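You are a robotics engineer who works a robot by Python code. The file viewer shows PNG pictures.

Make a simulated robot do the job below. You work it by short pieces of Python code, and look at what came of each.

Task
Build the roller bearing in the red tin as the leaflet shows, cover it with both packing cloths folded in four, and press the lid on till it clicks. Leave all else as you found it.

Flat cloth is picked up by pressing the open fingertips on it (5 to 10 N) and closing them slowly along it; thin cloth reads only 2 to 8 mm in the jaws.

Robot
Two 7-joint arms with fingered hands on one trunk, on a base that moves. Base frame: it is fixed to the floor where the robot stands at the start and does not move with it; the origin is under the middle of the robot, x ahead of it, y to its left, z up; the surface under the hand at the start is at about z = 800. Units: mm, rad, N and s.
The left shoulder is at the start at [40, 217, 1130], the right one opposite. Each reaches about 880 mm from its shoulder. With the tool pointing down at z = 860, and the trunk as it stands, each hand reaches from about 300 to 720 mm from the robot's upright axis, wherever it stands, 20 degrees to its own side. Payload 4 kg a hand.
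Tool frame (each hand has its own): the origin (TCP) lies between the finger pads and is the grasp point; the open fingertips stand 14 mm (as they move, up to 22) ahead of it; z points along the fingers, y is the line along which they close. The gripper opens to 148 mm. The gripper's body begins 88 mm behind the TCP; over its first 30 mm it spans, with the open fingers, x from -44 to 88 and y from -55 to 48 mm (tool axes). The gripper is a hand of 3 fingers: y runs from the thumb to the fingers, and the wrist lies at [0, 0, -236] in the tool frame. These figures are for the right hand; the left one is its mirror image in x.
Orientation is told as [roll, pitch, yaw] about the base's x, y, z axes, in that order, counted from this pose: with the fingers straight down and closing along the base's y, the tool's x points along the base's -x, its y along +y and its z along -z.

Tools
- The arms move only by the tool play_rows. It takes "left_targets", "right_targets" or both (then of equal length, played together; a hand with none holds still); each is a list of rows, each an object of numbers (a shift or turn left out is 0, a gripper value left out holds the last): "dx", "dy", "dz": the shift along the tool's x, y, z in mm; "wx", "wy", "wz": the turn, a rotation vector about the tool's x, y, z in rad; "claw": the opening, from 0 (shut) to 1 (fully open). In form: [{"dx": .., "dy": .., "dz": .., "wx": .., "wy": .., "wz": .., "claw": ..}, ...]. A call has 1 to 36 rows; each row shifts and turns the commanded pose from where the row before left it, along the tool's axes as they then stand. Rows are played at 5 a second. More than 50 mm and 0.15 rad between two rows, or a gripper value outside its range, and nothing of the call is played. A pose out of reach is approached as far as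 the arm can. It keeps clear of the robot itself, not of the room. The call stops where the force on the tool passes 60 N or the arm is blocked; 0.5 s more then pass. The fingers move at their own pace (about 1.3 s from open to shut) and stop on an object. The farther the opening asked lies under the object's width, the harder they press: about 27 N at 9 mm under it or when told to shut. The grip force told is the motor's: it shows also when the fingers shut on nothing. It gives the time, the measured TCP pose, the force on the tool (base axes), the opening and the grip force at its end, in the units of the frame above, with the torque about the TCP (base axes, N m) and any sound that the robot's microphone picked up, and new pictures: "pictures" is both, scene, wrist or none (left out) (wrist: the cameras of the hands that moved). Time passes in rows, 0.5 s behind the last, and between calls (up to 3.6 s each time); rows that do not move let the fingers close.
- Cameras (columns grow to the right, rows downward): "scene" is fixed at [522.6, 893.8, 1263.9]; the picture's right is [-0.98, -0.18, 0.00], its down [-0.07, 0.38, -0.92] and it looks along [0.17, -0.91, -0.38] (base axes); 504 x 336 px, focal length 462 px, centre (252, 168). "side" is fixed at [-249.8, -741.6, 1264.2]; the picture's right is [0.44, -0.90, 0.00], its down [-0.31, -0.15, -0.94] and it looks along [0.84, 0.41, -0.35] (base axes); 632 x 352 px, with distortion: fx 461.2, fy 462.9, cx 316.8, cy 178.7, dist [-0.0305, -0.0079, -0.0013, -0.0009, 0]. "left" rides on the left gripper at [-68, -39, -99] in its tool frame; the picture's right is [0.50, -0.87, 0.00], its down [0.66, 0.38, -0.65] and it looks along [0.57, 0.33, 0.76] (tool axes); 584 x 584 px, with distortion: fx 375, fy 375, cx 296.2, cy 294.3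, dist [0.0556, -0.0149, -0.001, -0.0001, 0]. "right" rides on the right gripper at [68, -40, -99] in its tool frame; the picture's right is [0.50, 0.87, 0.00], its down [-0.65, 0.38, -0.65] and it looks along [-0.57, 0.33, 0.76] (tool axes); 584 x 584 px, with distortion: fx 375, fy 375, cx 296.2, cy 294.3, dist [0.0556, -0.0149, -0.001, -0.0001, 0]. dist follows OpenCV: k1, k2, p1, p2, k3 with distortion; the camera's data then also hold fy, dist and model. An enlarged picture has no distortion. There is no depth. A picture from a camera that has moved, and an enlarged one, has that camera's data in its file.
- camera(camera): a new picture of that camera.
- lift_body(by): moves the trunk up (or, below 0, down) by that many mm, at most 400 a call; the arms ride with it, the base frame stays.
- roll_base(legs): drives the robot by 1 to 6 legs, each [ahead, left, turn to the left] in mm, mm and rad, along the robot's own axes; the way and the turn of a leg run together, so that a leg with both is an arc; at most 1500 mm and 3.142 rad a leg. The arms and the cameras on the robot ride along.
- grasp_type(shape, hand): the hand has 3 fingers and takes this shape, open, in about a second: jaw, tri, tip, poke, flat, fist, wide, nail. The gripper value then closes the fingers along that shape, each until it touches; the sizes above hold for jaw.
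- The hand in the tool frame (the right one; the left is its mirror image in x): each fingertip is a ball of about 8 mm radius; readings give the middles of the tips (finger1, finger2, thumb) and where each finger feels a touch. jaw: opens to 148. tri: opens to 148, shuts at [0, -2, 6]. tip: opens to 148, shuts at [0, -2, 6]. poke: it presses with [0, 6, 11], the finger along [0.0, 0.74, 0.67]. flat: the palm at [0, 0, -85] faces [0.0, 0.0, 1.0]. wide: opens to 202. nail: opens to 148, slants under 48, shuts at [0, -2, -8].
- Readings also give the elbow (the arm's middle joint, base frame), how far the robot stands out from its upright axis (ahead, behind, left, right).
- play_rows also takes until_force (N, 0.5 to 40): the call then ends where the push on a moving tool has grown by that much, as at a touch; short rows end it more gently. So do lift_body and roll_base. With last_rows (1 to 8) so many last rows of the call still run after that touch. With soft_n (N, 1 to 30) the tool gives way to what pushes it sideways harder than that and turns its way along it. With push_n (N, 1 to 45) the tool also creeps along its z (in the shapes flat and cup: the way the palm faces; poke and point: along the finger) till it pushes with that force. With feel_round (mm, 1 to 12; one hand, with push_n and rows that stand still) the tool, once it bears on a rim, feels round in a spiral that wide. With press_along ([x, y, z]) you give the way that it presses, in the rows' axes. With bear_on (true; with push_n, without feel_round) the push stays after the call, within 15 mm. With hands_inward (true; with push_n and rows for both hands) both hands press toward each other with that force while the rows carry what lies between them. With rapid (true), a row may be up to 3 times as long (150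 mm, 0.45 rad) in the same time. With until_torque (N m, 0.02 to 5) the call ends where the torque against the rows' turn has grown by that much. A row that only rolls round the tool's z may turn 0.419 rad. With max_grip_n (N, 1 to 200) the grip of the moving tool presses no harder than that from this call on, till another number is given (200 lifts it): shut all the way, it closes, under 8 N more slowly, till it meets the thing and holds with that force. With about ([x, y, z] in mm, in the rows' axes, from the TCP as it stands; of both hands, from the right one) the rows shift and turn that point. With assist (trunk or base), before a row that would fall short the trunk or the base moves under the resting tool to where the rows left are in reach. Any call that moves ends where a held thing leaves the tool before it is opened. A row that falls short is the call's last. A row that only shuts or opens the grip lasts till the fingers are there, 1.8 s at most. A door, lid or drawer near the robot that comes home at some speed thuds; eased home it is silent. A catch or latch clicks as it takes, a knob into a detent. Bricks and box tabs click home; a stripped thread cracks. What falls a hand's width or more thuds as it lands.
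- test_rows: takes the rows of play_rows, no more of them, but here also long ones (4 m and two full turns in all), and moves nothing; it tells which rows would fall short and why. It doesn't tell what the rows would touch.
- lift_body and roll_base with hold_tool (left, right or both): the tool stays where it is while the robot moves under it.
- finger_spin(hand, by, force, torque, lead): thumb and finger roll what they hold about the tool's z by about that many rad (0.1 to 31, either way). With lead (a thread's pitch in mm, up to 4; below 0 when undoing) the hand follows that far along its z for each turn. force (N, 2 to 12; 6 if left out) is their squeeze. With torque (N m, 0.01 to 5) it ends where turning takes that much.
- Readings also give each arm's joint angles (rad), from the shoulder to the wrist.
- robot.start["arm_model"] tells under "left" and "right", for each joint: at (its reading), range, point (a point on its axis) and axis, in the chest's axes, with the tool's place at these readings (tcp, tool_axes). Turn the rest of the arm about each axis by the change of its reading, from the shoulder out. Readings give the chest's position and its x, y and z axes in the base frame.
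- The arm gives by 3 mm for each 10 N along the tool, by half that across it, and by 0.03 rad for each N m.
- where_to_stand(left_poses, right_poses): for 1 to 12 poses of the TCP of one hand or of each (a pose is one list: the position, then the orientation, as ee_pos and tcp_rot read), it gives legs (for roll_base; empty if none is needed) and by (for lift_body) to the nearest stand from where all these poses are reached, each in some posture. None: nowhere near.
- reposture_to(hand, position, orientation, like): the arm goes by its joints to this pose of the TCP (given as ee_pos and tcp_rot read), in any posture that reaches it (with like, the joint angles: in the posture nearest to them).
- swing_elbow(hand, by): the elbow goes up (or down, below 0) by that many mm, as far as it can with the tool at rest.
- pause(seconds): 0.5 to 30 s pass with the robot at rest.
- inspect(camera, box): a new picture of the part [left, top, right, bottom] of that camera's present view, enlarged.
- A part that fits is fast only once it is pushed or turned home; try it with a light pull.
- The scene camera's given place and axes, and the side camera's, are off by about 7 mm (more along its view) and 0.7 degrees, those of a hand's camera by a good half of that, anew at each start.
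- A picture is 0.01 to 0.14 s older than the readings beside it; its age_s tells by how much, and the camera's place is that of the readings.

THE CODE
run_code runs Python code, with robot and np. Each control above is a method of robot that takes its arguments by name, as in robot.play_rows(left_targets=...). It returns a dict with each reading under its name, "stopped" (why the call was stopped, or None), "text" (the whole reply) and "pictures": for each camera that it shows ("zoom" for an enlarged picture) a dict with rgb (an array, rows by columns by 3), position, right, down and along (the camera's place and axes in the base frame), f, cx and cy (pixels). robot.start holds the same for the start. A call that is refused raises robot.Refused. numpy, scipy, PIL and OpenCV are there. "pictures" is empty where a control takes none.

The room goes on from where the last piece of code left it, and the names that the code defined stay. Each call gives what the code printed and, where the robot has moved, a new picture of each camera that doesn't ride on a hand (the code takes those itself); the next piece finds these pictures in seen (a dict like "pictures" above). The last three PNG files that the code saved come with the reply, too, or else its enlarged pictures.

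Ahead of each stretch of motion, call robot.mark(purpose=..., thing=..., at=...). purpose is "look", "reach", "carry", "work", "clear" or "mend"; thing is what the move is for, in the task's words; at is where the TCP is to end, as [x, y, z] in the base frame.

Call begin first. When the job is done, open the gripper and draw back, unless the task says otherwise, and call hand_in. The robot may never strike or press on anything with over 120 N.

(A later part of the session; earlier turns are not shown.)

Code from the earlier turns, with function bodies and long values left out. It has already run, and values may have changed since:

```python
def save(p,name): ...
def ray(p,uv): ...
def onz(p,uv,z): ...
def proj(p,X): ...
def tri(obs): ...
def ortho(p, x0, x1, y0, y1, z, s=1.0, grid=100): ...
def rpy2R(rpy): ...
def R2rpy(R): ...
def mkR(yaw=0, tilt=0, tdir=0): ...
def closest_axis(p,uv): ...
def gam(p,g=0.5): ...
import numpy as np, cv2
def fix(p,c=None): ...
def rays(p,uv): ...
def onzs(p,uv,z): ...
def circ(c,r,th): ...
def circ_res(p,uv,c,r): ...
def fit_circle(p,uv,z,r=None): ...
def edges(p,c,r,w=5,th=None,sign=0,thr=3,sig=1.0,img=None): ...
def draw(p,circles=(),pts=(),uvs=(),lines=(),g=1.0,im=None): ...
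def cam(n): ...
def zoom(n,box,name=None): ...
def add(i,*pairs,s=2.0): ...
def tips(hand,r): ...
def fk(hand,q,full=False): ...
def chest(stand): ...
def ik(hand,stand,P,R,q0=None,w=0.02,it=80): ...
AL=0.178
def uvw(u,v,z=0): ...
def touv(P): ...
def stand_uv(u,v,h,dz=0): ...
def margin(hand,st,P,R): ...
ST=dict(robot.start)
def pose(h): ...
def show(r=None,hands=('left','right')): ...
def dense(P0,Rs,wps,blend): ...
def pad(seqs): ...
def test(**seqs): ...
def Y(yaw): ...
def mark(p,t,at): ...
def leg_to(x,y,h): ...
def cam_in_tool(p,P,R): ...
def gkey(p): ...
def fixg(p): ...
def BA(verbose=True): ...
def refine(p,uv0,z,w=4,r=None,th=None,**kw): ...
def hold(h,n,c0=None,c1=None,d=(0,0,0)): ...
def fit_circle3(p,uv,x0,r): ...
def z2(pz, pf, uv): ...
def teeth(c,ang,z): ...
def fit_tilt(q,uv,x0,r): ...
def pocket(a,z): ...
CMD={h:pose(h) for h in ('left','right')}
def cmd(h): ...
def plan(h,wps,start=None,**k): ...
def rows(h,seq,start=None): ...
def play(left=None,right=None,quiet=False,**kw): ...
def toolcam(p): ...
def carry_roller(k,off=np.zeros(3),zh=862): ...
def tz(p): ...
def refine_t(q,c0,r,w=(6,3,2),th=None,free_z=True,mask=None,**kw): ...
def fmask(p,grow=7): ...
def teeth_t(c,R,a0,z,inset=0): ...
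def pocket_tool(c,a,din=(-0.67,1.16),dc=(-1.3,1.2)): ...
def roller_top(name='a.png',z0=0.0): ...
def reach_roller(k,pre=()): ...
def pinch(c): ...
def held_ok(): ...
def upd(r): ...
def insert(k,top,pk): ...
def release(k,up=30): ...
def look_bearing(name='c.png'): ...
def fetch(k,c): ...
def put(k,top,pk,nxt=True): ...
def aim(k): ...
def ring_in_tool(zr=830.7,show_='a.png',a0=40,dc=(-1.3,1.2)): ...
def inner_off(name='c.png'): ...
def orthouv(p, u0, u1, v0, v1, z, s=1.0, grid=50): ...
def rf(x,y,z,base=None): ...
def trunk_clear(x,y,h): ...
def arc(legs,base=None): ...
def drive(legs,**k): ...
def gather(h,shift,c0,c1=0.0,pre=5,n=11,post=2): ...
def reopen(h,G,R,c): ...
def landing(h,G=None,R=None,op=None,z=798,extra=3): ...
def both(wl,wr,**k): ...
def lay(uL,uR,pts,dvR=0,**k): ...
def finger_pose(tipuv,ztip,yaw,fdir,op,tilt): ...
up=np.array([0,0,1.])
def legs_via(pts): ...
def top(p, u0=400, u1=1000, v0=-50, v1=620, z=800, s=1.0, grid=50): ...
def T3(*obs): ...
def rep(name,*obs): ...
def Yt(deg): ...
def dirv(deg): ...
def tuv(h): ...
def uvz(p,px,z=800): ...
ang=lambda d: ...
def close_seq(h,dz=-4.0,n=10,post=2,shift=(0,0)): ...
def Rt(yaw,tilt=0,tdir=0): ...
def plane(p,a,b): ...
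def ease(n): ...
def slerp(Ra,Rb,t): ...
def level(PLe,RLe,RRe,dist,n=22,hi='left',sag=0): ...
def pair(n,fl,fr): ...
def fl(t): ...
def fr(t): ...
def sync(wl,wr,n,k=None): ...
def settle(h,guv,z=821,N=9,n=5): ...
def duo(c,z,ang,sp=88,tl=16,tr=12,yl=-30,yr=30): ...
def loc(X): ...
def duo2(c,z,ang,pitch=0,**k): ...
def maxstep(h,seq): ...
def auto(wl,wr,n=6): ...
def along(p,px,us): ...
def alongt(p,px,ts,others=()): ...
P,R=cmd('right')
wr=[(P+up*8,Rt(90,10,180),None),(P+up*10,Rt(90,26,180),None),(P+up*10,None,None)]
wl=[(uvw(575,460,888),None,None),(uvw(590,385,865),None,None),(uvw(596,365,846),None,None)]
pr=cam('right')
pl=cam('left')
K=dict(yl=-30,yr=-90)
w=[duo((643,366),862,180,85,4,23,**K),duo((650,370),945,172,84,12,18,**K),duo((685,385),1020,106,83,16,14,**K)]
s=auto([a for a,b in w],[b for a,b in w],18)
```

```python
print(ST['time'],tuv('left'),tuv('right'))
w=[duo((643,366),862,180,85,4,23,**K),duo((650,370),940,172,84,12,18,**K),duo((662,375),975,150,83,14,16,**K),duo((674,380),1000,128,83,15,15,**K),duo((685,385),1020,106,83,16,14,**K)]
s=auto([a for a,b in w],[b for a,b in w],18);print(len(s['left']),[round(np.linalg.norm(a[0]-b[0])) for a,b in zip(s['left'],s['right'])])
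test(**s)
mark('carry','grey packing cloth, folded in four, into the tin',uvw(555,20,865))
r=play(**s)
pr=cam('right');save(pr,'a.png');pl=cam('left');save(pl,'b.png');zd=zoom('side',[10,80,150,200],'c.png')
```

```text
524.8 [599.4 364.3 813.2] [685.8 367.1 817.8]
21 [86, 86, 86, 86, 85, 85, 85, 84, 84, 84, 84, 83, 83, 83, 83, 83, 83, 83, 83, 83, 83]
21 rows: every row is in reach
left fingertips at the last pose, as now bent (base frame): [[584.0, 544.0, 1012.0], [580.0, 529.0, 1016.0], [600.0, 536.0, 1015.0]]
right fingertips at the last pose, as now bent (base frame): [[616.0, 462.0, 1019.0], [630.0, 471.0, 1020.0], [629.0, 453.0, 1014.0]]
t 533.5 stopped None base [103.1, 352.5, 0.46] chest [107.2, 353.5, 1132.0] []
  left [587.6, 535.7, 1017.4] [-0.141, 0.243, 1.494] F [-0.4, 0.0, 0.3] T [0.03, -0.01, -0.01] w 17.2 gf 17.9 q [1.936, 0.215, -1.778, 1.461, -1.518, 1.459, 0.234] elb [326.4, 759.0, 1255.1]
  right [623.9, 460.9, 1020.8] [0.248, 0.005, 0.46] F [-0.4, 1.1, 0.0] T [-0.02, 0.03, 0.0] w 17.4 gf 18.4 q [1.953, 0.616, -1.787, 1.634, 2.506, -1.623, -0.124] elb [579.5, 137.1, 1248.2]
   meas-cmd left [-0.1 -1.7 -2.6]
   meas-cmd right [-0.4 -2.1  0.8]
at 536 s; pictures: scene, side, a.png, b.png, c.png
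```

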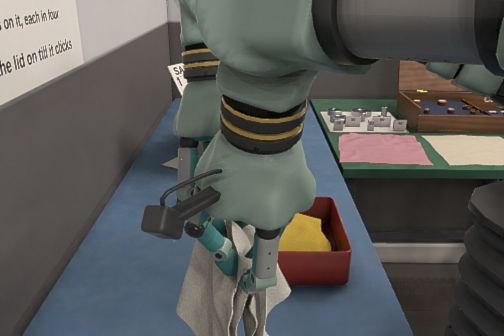

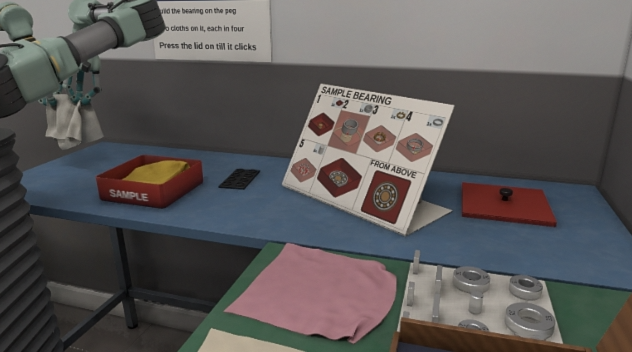

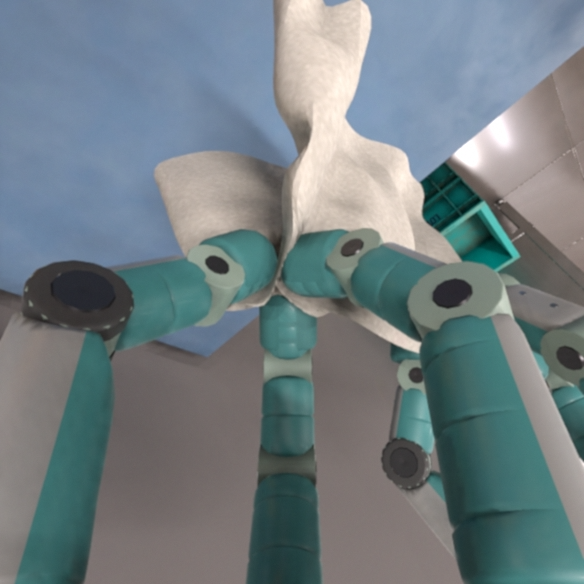

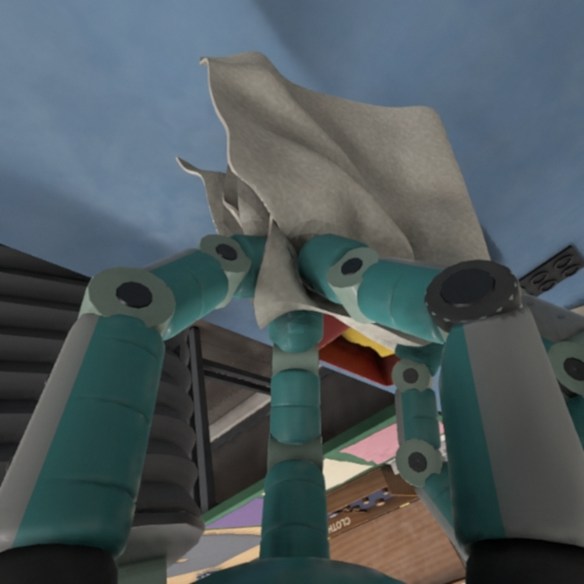

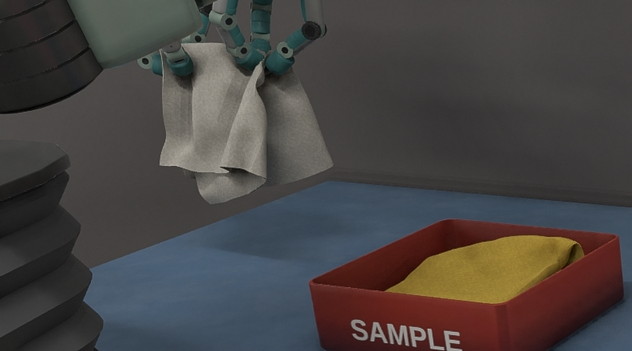

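```python
zl=zoom('left',[150,40,350,240],'a.png');zd2=zoom('side',[35,85,115,160],'b.png');zs=zoom('scene',[160,200,320,336],'c.png')
c=(pose('left')[0]+pose('right')[0])/2;e=(pose('left')[0]-pose('right')[0]);e/=np.linalg.norm(e);nrm=np.cross(up,e)
print(loc(rep('far R',(pr,(155,170)),(zd,(332,165)),(pl,(432,108)))))
print(loc(rep('near L',(pl,(177,157)),(zd,(160,165)))))
print(loc(rep('far L',(pl,(202,60)),(zd,(208,203)))))
```

```text
far R uv [752.1 333.3] z 888.8 res [[6.5, 10.5], [1.2, 5.7], [3.8, 8.9]]
[ -61.  -52. -130.]
near L uv [642.9 445.7] z 914.7 res [[0.4, -0.1], [-0.2, 0.0]]
[  76.   23. -104.]
far L uv [680.6 444.4] z 863.0 res [[13.5, -0.7], [-7.7, 1.2]]
[  66.  -13. -156.]
at 542 s; pictures: a.png, b.png, c.png
```

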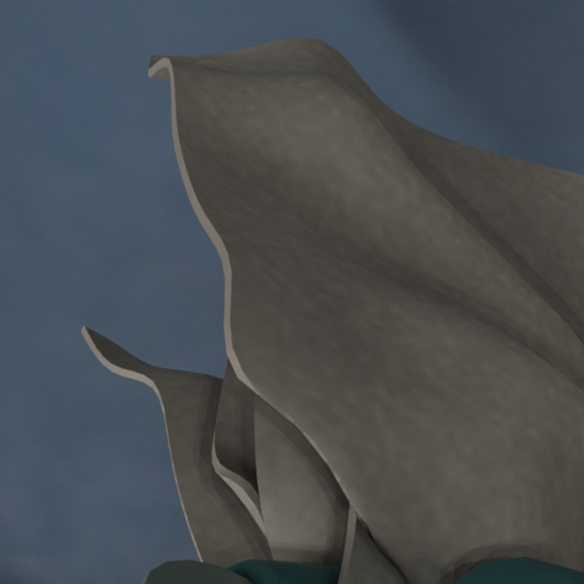

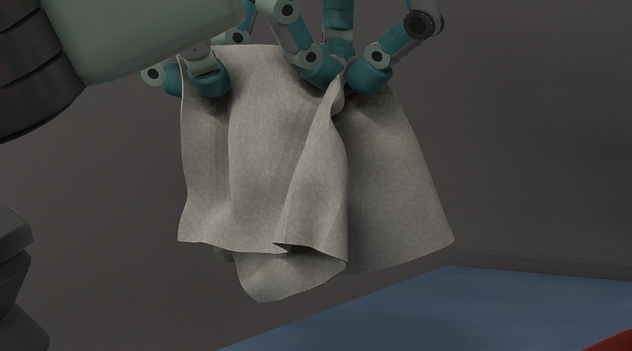

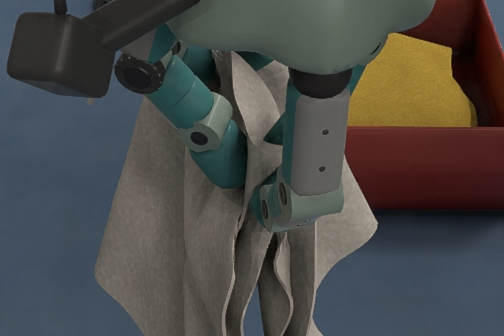

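```python
pl=cam('left');pr=cam('right');ps=cam('scene');zd2=zoom('side',[35,85,115,160])
def epi(p,px,qs,ts):
    o,d=rays(fixg(p),np.array([px],float));return [o+d[0]*t for t in ts]
o=fixg(zd2)['position'];t0=np.linalg.norm(c-o)
ts=np.arange(t0-70,t0+130,20)
P1=epi(zd2,(257,302),None,ts);P2=epi(zd2,(345,265),None,ts)
for X in P1: print(loc(X),proj(fixg(pl),X).round(),proj(fixg(pr),X).round(),proj(fixg(ps),X).round())
save(draw(fixg(pl),pts=P1),'a.png');save(draw(fixg(pr),pts=P1),'b.png')
zr=zoom('right',[230,0,470,240],'c.png')
```

```text
[ -13.  101. -122.] [[259. 278.]] [[393. -78.]] [[311. 307.]]
[  -3.   84. -127.] [[256. 255.]] [[380. -17.]] [[301. 318.]]
[   7.   68. -131.] [[253. 230.]] [[370.  32.]] [[290. 330.]]
[  17.   51. -136.] [[250. 203.]] [[361.  72.]] [[279. 342.]]
[  27.   34. -141.] [[246. 173.]] [[353. 106.]] [[268. 355.]]
[  37.   18. -146.] [[242. 140.]] [[347. 135.]] [[256. 368.]]
[  48.    1. -151.] [[237. 104.]] [[342. 159.]] [[243. 382.]]
[  58.  -16. -156.] [[232.  63.]] [[337. 181.]] [[230. 397.]]
[  68.  -32. -161.] [[227.  16.]] [[333. 200.]] [[216. 412.]]
[  78.  -49. -166.] [[220. -37.]] [[329. 216.]] [[202. 428.]]
at 549 s; pictures: a.png, b.png, c.png
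```

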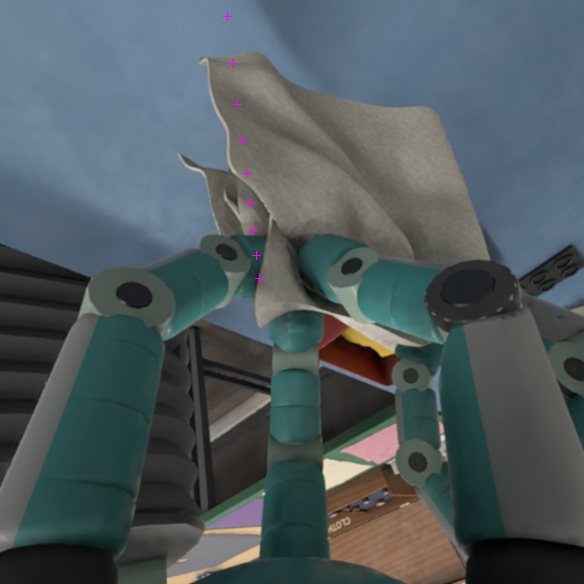

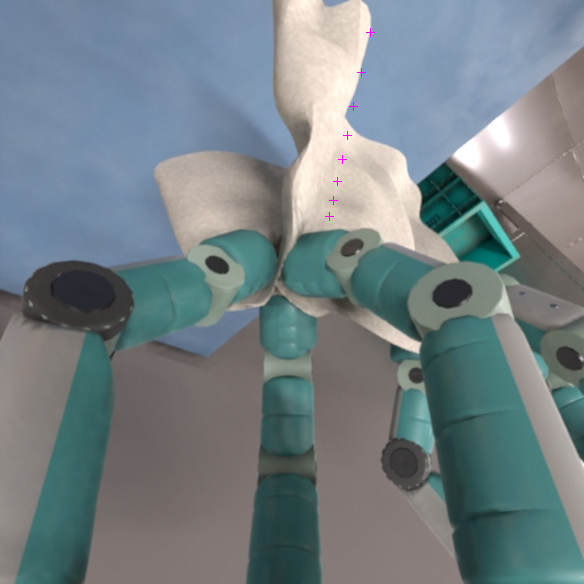

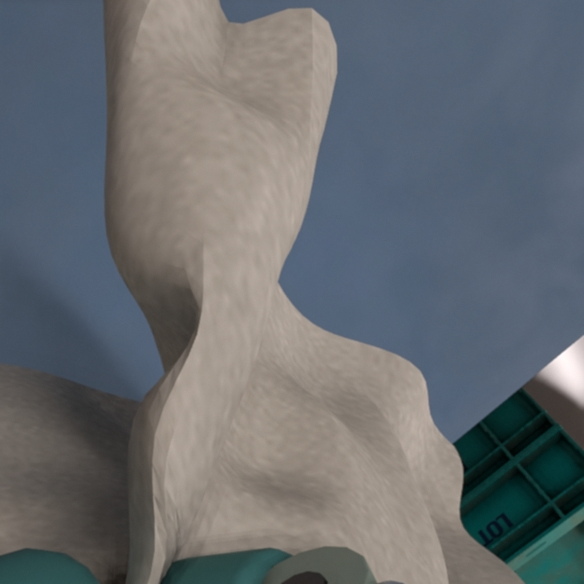

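```python
for h in CMD: CMD[h]=(pose(h)[0],CMD[h][1])
s=auto([(cmd('left')[0]+up*38,None,None)],[(cmd('right')[0]+up*38,None,None)],4)
r=play(**s,quiet=True)
st=stand_uv(160,155,AL)
lg=legs_via([st[:3]]);cc=np.array([trunk_clear(*q) for q in arc(lg)]);print(lg,cc.min(0))
assert cc.min()>15
r=drive(lg)
for h in CMD: CMD[h]=(pose(h)[0],CMD[h][1])
print(tuv('left'),tuv('right'))
zs=zoom('scene',[130,60,370,260],'a.png');zd2=zoom('side',[80,60,220,170],'b.png');pl=cam('left');save(pl,'c.png')
```

```text
[[-28.347634091454935, -171.97509374997296, -0.28200000000000003]] [ 17.948 318.999]
t 557.3 stopped None base [128.7, 178.7, 0.174] chest [133.7, 181.8, 1133.9] []
  left [645.5, 225.4, 1053.8] [-0.137, 0.241, 1.211] F [-0.8, -0.4, 0.6] T [0.02, 0.04, -0.01] w 17.1 gf 18.2 q [1.995, 0.199, -1.763, 1.4, -1.484, 1.541, 0.169] elb [452.5, 499.7, 1278.7]
  right [660.3, 143.0, 1058.8] [0.245, 0.005, 0.181] F [0.1, -0.6, 0.0] T [0.0, 0.02, 0.0] w 17.4 gf 17.6 q [2.019, 0.593, -1.78, 1.578, 2.604, -1.703, -0.11] elb [523.2, -150.9, 1269.1]
base uv [158.307 153.089] [array([ 0.3,  7.6, -1.6]), array([1.4, 7.2, 0. ])]
[ 675.2  107.5 1053.8] [ 675.2   23.8 1058.8]
at 560 s; pictures: scene, side, a.png, b.png, c.png
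```

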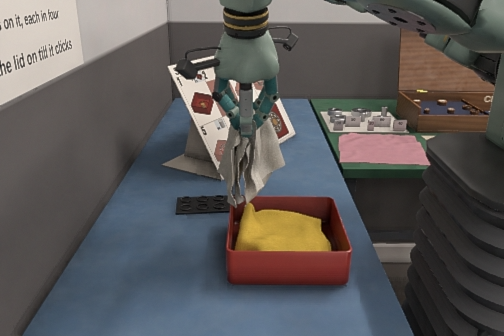

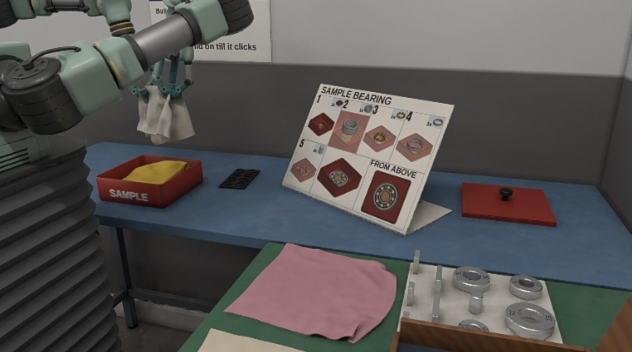

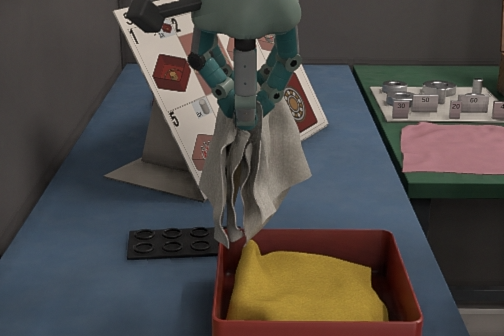

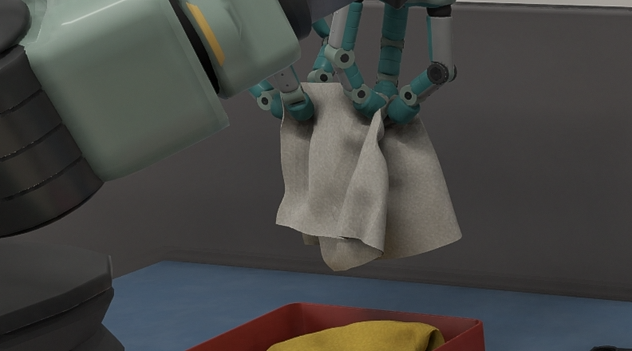

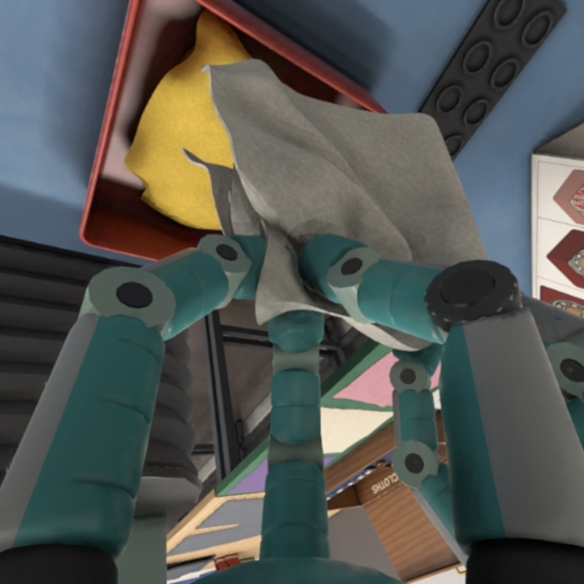

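```python
zs=zoom('scene',[200,115,300,215],'a.png');zd2=zoom('side',[125,80,205,150],'b.png');pr=cam('right');save(pr,'c.png')
```

```text
at 566 s; pictures: a.png, b.png, c.png
```

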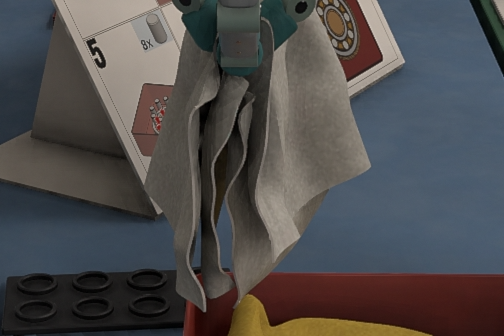

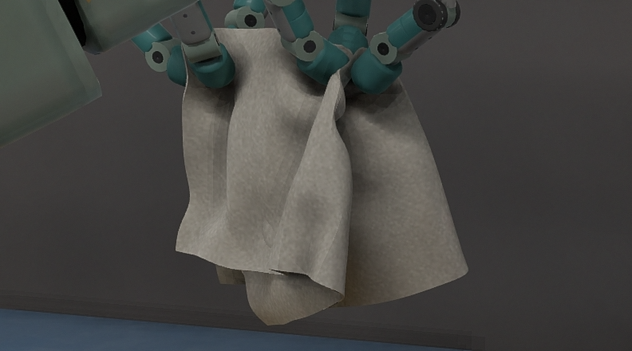

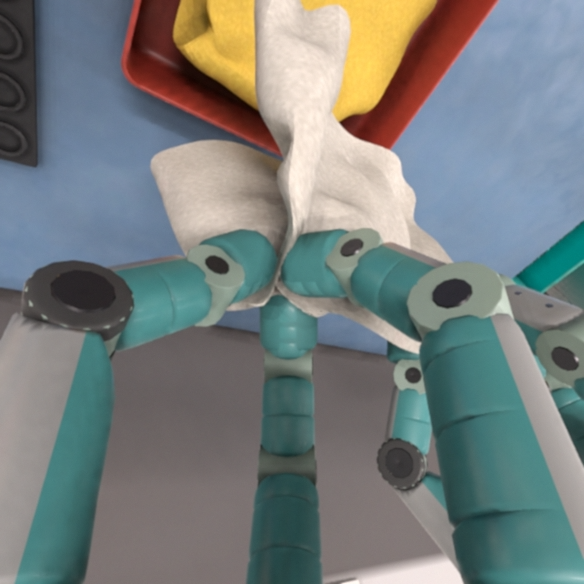

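```python
c=(pose('left')[0]+pose('right')[0])/2;e=(pose('left')[0]-pose('right')[0]);e/=np.linalg.norm(e);nrm=np.cross(up,e)
print(loc(rep('curl',(zs,(370,167)),(zd2,(272,270)))))
print(loc(rep('near outer',(zs,(278,262)),(zd2,(176,250)))))
print(loc(rep('far right',(zs,(145,185)),(zd2,(467,270)))))
for b in [(222,283),(268,325)]:
    print(loc(rep('near inner',(zs,(237,305)),(zd2,b))));print(loc(rep('far outer',(zs,(203,310)),(zd2,b))))
```

```text
curl uv [605.5  35.3] z 959.5 res [[-0.5, -0.8], [-0.5, 0.8]]
[-25.  70. -97.]
near outer uv [654.9 131.1] z 951.1 res [[-1.3, -2.1], [-1.2, 1.8]]
[  72.   20. -105.]
far right uv [726.6  -4.3] z 932.5 res [[-0.0, -0.1], [-0.0, 0.1]]
[ -63.  -51. -124.]
near inner uv [675.6 121.9] z 926.0 res [[-3.7, -6.0], [-3.4, 5.1]]
[  64.   -0. -130.]
far outer uv [689.9 130.2] z 924.5 res [[-0.2, -0.3], [-0.1, 0.2]]
[  72.  -15. -132.]
near inner uv [674.4  92. ] z 907.4 res [[0.0, 0.0], [0.0, -0.0]]
[  35.    1. -149.]
far outer uv [689.4 100.4] z 905.6 res [[3.7, 5.9], [3.3, -5.2]]
[  44.  -14. -151.]
at 566 s; pictures: none, as the robot has not moved
```

```python
K2=dict(sp=84,tl=18,tr=14,**K)
w=[duo2((560,50),1050,90,6,**K2),duo2((475,40),1020,90,12,**K2),duo2((468,42),972,90,13,**K2)]
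s1=auto([a for a,b in w],[b for a,b in w],14)
CM=dict(CMD)
for h in CMD: CMD[h]=s1[h][-1][:2]
w=[duo2((490,54),960,90,14,**K2),duo2((545,58),940,90,15,**K2),duo2((610,58),910,90,15,**K2),duo2((660,58),892,90,15,**K2)]
s2=auto([a for a,b in w],[b for a,b in w],16);CMD.update(CM)
test(**{h:s1[h]+s2[h] for h in s1})
r=play(**s1)
zs=zoom('scene',[270,130,450,290],'a.png');zd2=zoom('side',[60,110,200,220],'b.png')
```

```text
30 rows: every row is in reach
left fingertips at the last pose, as now bent (base frame): [[629.0, 220.0, 888.0], [625.0, 206.0, 894.0], [641.0, 209.0, 889.0]]
right fingertips at the last pose, as now bent (base frame): [[638.0, 132.0, 892.0], [653.0, 140.0, 888.0], [647.0, 121.0, 885.0]]
t 573.5 stopped None base [128.7, 178.7, 0.174] chest [133.0, 180.0, 1131.0] []
  left [447.5, 162.3, 972.4] [0.049, 0.382, 1.281] F [-0.5, -0.6, 0.3] T [0.03, 0.03, -0.01] w 16.9 gf 17.8 q [1.855, 0.243, -1.676, 2.073, -1.536, 1.239, 0.932] elb [463.9, 519.3, 1232.3]
  right [461.2, 79.0, 971.9] [0.247, 0.23, 0.185] F [-0.9, 0.4, -0.3] T [-0.02, -0.02, -0.02] w 17.4 gf 17.7 q [1.99, 0.876, -1.852, 2.313, 2.501, -1.466, 0.185] elb [486.2, -242.8, 1230.0]
   meas-cmd left [ 1.8 -3.2  0.4]
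   meas-cmd right [ 0.6 -3.9 -0.1]
at 575 s; pictures: scene, side, a.png, b.png
```

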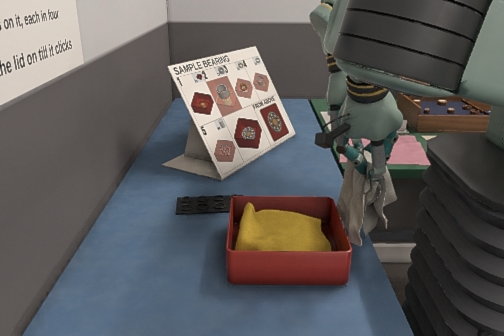

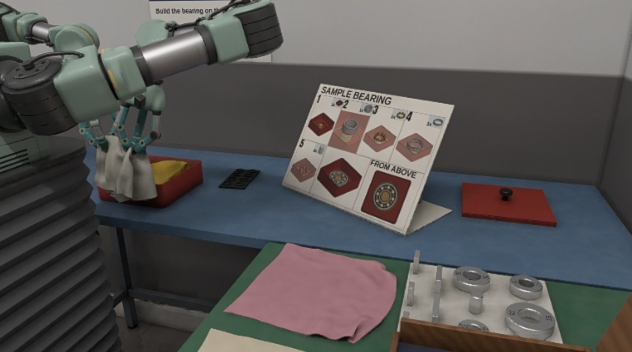

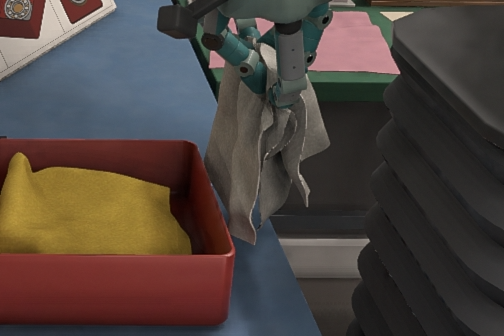

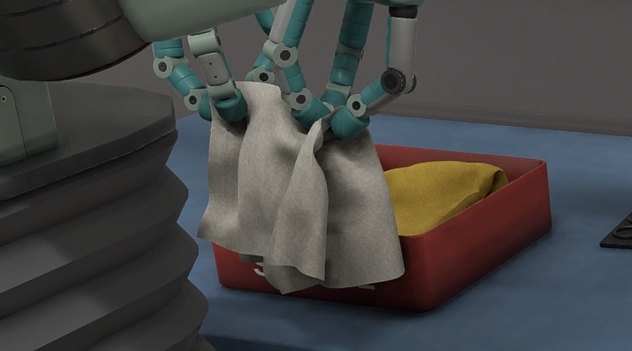

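```python
r=play(**s2)
zs=zoom('scene',[200,150,380,300],'a.png');zd2=zoom('side',[90,120,210,212],'b.png');pr=cam('right');save(pr,'c.png')
```

```text
t 583.0 stopped None base [128.7, 178.7, 0.174] chest [134.5, 181.6, 1131.4] []
  left [633.0, 211.9, 891.8] [0.088, 0.398, 1.294] F [-0.1, 0.6, 0.3] T [0.01, 0.01, -0.01] w 16.9 gf 17.8 q [1.669, 0.169, -1.815, 1.297, -1.443, 1.452, 0.11] elb [483.2, 495.8, 1161.2]
  right [646.6, 131.7, 891.5] [0.245, 0.269, 0.188] F [0.7, -0.2, -0.3] T [0.03, 0.0, 0.0] w 17.4 gf 18.3 q [1.705, 0.562, -1.857, 1.482, 2.557, -1.623, -0.255] elb [551.0, -136.8, 1167.4]
   meas-cmd left [ 1.1 -3.4 -0.2]
   meas-cmd right [-0.1 -0.9 -0.5]
at 583 s; pictures: scene, side, a.png, b.png, c.png
```

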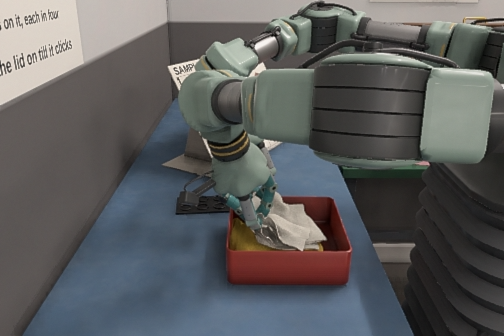

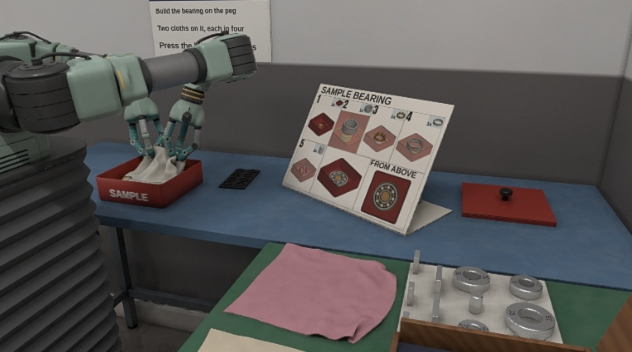

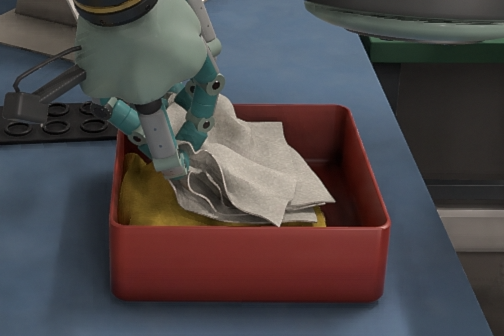

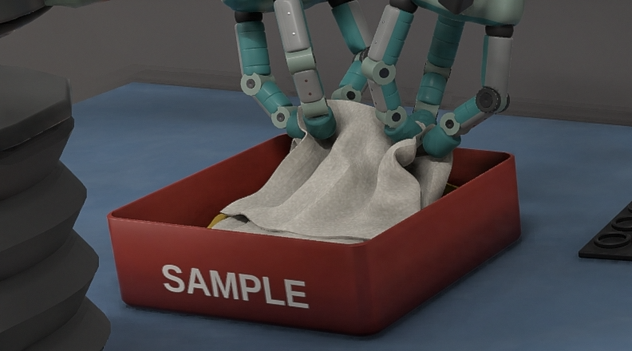

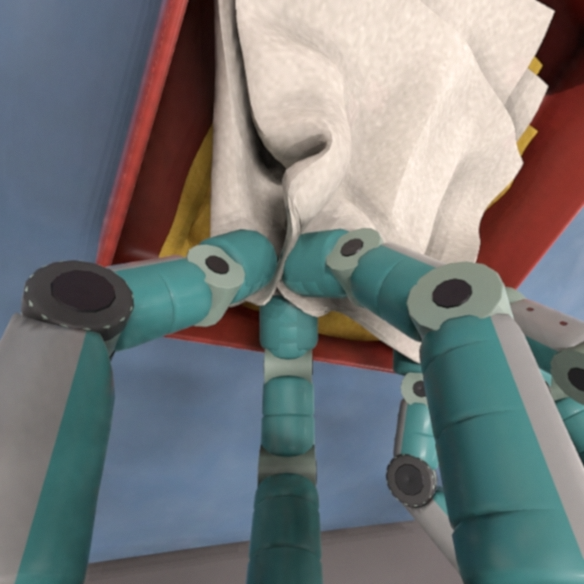

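```python
s={}
for h in ('left','right'):
    P,R=cmd(h);P1=P+uvw(1,2,-26);zt=-R[:,2]
    s[h]=[(P+(P1-P)*0.3,R,None),(P+(P1-P)*0.7,R,None),(P1,R,None),(P1,R,0.12),(P1,R,0.22),(P1+up*2,R,0.26),(P1+zt*10,R,None),(P1+zt*25,R,None),(P1+zt*45,R,None),(P1+zt*68,R,None),(P1+zt*84,R,None)]
test(**s)
mark('clear','let go of the grey packing cloth',s['right'][-1][0])
r=play(**s,until_force=8)
zs=zoom('scene',[200,150,380,300],'a.png');zd2=zoom('side',[90,130,210,212],'b.png');pr=cam('right');save(pr,'c.png')
```

```text
11 rows: every row is in reach
left fingertips at the last pose, as now bent (base frame): [[646.0, 251.0, 939.0], [641.0, 237.0, 945.0], [657.0, 241.0, 940.0]]
right fingertips at the last pose, as now bent (base frame): [[663.0, 119.0, 945.0], [678.0, 125.0, 941.0], [672.0, 107.0, 938.0]]
t 589.0 stopped None base [128.7, 178.7, 0.174] chest [134.4, 181.8, 1131.4] []
  left [648.1, 243.3, 942.6] [0.088, 0.398, 1.294] F [0.1, 0.0, 1.0] T [0.02, 0.02, -0.02] w 38.1 gf 0.1 q [1.754, 0.204, -1.806, 1.234, -1.41, 1.581, -0.017] elb [477.5, 508.5, 1191.6]
  right [671.8, 118.2, 944.2] [0.243, 0.267, 0.188] F [0.5, 1.0, 0.1] T [-0.02, -0.04, 0.0] w 38.0 gf 0.1 q [1.782, 0.552, -1.838, 1.36, 2.695, -1.789, -0.257] elb [549.7, -134.8, 1193.5]
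   meas-cmd left [-0.1 -3.3 -0.6]
   meas-cmd right [ 0.1 -0.3 -0.5]
at 589 s; pictures: scene, side, a.png, b.png, c.png
```

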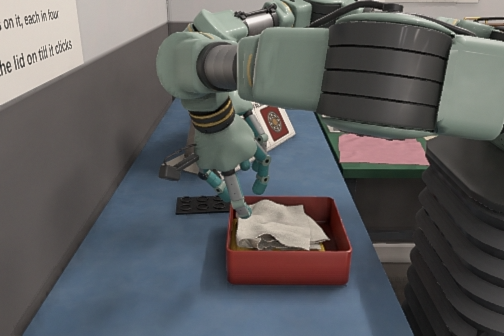

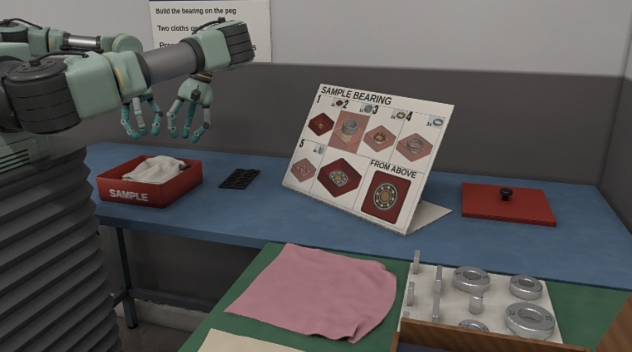

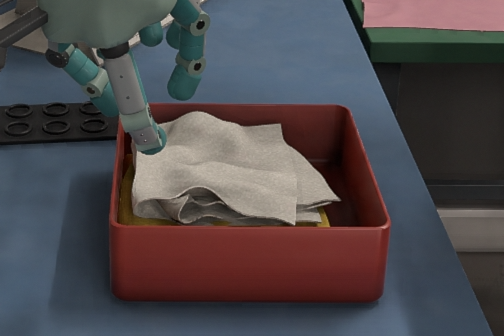

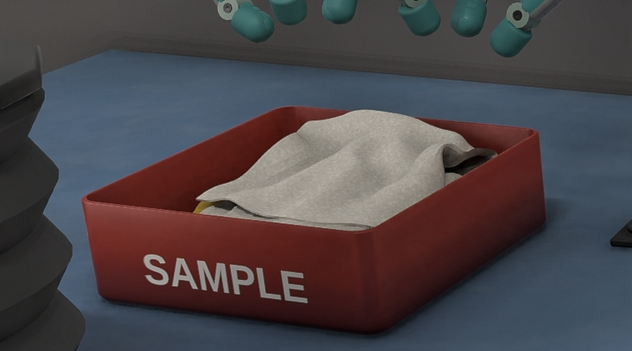

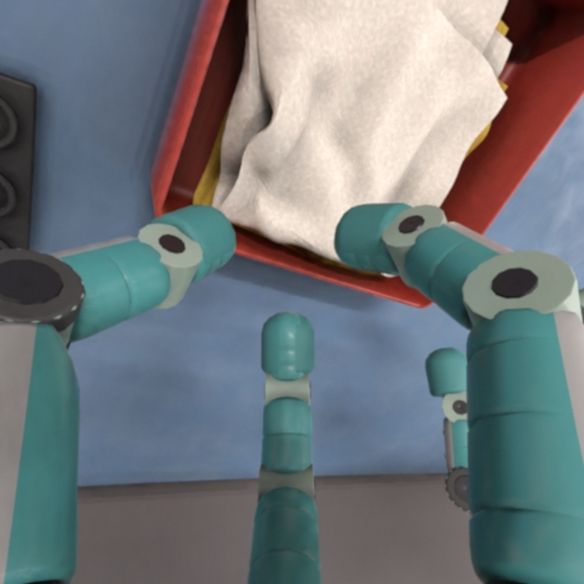

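```python
pl=cam('left');pr=cam('right')
zs=zoom('scene',[222,185,352,270],'a.png');save(pl,'b.png')
zd2=zoom('side',[110,145,200,195]);
save(np.hstack([top(pr,490,730,-60,190,852,0.5,20),top(pl,490,730,-60,190,852,0.5,20)]),'c.png')
```

```text
at 589 s; pictures: a.png, b.png, c.png
```

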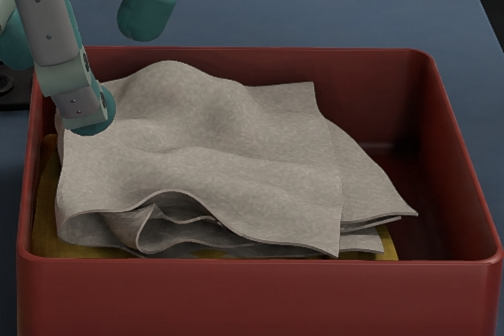

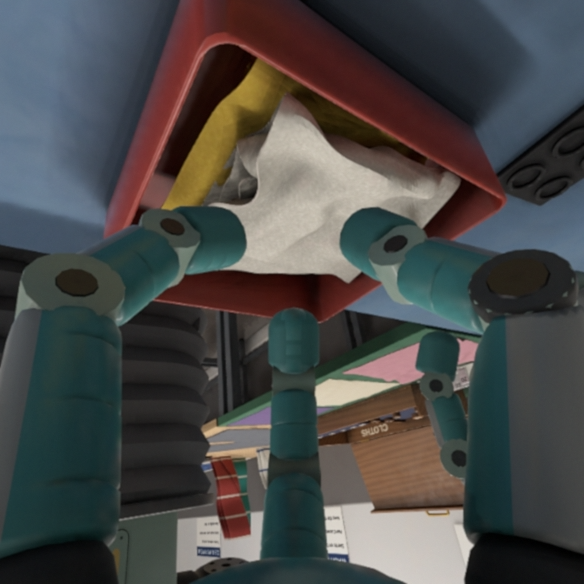

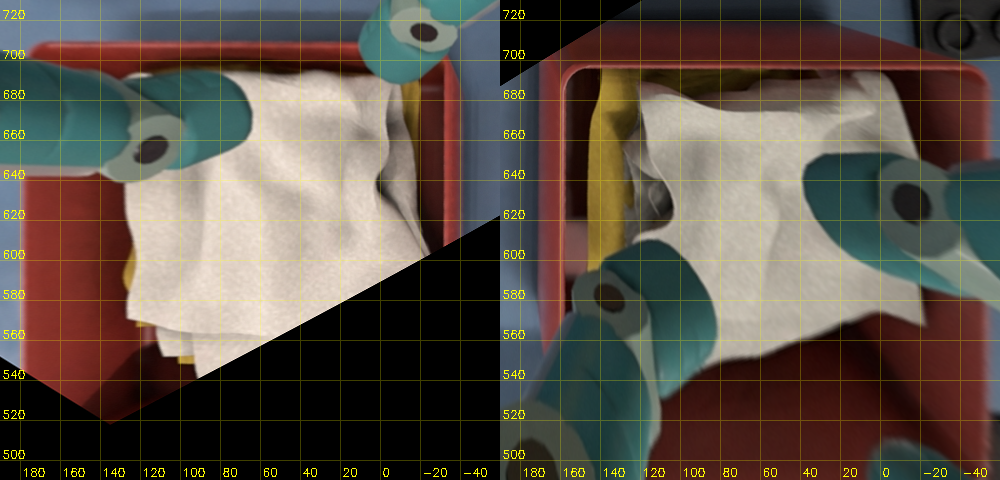

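```python
save(zd2,'a.png');zr=zoom('right',[400,0,560,160],'b.png')
rep('top corner',(zs,(337,257)),(pr,(506,97)))
rep('bottom corner',(zs,(384,252)),(pr,(513,45)))
rep('edge hump',(zs,(168,192)),(pl,(257,180)))
rep('fold L',(zs,(60,228)),(pl,(285,97)))
rep('fold R',(zs,(62,110)),(pl,(459,181)))
rep('near R',(zs,(313,82)),(pl,(350,282)))
```

```text
top corner uv [568.9 132.1] z 844.8 res [[0.6, -0.2], [-0.3, 0.4]]
bottom corner uv [546.9 120.1] z 839.7 res [[0.5, -0.2], [-0.4, 0.5]]
edge hump uv [642.8 110. ] z 860.7 res [[-4.1, 6.1], [0.9, 6.3]]
fold L uv [687.8 120.6] z 852.3 res [[0.3, -0.3], [0.0, -0.4]]
fold R uv [690.  -10.4] z 842.7 res [[2.3, -4.6], [-0.4, -4.1]]
near R uv [563.2 -29.9] z 846.4 res [[0.3, -1.4], [-0.3, -0.7]]
at 589 s; pictures: a.png, b.png
```

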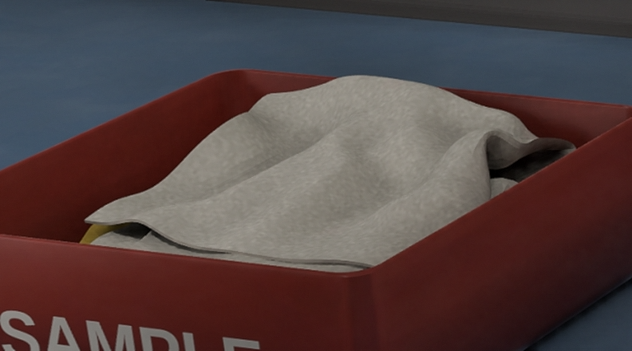

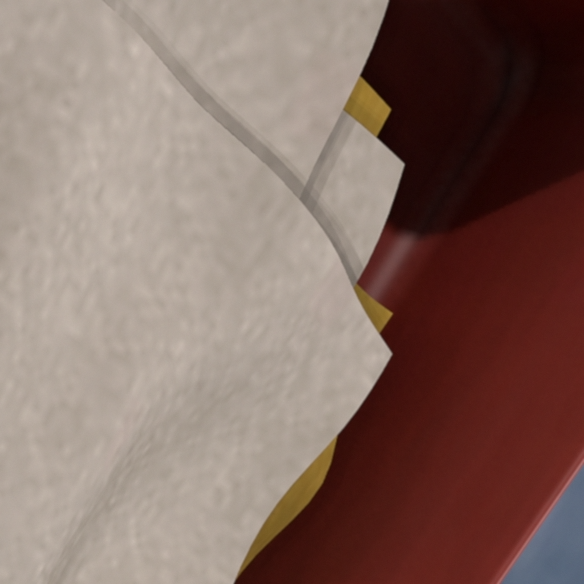

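```python
ps=cam('scene'); pl=cam('left'); pr=cam('right')
save(pl,'l.png'); save(pr,'r.png')
z=zoom('scene',[150,110,330,230],'z.png')
print(ST['text'] if 'text' in ST else ST.keys())
import inspect as _i
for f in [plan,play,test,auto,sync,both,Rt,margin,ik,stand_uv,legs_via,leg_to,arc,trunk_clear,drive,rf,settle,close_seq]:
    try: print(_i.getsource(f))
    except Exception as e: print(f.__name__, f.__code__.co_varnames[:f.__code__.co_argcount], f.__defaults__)
```

```text
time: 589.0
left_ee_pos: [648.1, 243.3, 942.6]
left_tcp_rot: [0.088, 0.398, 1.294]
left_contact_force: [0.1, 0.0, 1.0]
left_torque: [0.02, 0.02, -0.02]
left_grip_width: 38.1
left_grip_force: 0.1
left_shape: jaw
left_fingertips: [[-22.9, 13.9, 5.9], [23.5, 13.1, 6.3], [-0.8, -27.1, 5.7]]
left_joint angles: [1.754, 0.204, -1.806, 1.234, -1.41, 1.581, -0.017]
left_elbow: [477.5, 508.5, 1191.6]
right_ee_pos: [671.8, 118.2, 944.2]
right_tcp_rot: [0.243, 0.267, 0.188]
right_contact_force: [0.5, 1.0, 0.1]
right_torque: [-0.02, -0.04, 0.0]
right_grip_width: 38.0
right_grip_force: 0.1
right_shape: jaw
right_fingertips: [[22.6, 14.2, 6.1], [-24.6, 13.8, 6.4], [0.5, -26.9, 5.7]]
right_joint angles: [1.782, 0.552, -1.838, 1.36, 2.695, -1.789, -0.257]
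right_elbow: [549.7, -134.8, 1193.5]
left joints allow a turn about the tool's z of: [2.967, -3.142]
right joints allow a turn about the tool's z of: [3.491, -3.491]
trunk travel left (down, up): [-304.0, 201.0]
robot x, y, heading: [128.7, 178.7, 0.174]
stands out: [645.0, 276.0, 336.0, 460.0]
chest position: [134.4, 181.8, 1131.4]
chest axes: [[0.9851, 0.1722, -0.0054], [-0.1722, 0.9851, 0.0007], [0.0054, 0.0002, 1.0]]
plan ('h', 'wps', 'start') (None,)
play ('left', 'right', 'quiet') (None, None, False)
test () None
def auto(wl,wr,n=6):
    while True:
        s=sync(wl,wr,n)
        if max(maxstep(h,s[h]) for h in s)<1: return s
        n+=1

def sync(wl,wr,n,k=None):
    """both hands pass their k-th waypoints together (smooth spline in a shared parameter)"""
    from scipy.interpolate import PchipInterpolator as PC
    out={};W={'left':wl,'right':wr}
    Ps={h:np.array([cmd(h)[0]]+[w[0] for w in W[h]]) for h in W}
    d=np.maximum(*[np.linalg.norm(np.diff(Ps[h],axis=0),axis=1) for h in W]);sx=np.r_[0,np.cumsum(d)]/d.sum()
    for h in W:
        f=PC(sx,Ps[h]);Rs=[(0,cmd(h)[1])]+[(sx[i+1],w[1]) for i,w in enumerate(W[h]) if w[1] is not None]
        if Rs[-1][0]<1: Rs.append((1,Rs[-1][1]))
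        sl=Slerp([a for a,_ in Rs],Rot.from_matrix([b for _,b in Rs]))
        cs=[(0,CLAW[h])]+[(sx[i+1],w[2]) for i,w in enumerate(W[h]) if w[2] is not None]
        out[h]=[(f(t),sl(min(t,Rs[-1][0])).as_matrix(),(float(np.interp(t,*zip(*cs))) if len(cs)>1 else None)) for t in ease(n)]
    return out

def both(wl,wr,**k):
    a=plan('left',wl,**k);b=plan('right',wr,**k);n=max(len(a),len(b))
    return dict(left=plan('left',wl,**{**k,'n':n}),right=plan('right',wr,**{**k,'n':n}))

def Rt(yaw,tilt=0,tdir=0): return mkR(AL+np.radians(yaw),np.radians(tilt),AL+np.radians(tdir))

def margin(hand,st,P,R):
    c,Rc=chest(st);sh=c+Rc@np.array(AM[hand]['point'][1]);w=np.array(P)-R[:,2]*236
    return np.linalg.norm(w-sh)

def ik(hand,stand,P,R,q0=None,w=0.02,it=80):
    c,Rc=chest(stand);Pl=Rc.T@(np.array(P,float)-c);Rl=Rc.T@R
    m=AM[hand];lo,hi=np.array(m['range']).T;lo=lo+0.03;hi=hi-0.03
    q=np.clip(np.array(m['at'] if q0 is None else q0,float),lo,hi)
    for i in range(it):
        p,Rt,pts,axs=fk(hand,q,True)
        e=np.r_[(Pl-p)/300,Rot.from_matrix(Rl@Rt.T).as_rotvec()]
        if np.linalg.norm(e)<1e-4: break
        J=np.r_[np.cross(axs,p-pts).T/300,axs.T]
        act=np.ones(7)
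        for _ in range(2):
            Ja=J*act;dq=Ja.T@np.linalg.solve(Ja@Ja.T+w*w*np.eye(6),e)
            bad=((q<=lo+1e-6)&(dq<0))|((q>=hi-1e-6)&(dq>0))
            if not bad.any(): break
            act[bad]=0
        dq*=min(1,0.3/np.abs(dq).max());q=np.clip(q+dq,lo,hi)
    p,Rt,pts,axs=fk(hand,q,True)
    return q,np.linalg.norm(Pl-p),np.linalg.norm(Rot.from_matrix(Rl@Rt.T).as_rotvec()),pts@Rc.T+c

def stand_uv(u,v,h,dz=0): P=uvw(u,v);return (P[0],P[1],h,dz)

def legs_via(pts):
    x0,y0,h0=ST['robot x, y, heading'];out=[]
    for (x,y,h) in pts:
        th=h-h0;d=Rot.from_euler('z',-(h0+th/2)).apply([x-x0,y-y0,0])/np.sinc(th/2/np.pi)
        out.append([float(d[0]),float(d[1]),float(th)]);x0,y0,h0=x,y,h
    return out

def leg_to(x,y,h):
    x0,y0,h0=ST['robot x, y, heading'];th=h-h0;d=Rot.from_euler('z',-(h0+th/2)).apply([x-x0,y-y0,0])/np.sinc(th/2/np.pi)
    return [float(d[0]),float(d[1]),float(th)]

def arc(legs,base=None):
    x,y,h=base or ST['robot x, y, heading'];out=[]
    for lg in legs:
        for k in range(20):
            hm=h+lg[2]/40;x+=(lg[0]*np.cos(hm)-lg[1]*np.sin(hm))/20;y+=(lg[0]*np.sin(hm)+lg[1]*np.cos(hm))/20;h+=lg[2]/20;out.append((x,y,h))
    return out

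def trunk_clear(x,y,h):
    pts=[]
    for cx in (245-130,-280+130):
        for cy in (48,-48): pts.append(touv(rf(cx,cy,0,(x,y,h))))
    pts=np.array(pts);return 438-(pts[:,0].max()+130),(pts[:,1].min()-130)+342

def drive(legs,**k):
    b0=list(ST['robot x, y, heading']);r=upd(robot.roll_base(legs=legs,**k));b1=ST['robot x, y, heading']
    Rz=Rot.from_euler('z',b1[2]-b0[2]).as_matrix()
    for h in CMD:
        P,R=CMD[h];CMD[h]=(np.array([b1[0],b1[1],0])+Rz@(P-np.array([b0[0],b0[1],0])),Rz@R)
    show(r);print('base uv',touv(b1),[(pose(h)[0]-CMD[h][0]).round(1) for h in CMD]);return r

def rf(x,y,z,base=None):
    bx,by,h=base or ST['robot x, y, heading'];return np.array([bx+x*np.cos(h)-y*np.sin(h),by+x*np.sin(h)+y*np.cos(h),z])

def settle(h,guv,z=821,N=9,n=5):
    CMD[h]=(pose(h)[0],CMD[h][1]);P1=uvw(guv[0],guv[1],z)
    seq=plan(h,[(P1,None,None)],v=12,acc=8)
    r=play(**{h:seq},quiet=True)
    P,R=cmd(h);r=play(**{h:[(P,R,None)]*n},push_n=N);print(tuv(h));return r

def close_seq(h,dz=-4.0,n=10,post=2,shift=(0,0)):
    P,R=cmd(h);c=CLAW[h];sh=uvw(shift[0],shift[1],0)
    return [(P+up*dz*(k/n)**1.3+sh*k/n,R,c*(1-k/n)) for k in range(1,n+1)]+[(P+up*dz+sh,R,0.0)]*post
at 589 s; pictures: l.png, r.png, z.png
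```

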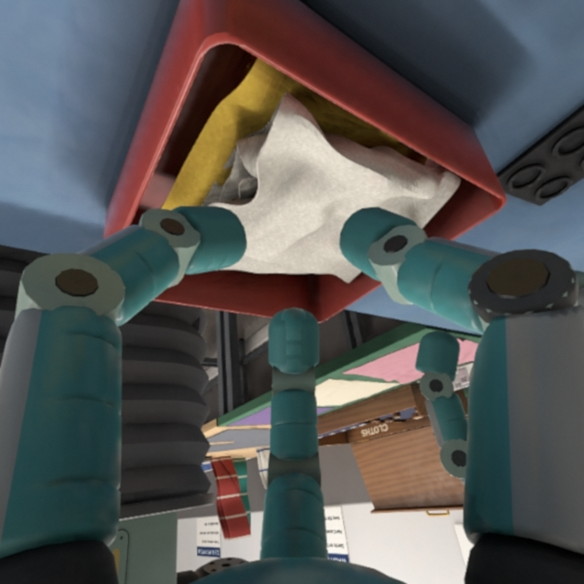

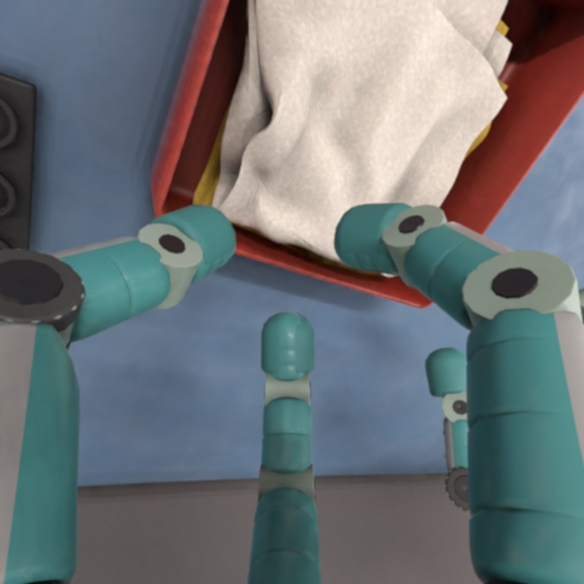

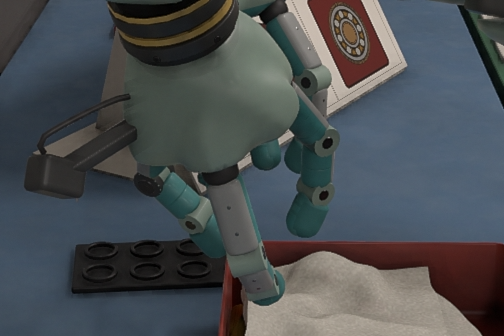

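```python
ps=cam('scene'); sd=cam('side')
save(ps,'s.png'); save(sd,'d.png')
z=zoom('scene',[190,170,370,290],'z.png')
```

```text
at 589 s; pictures: s.png, d.png, z.png
```

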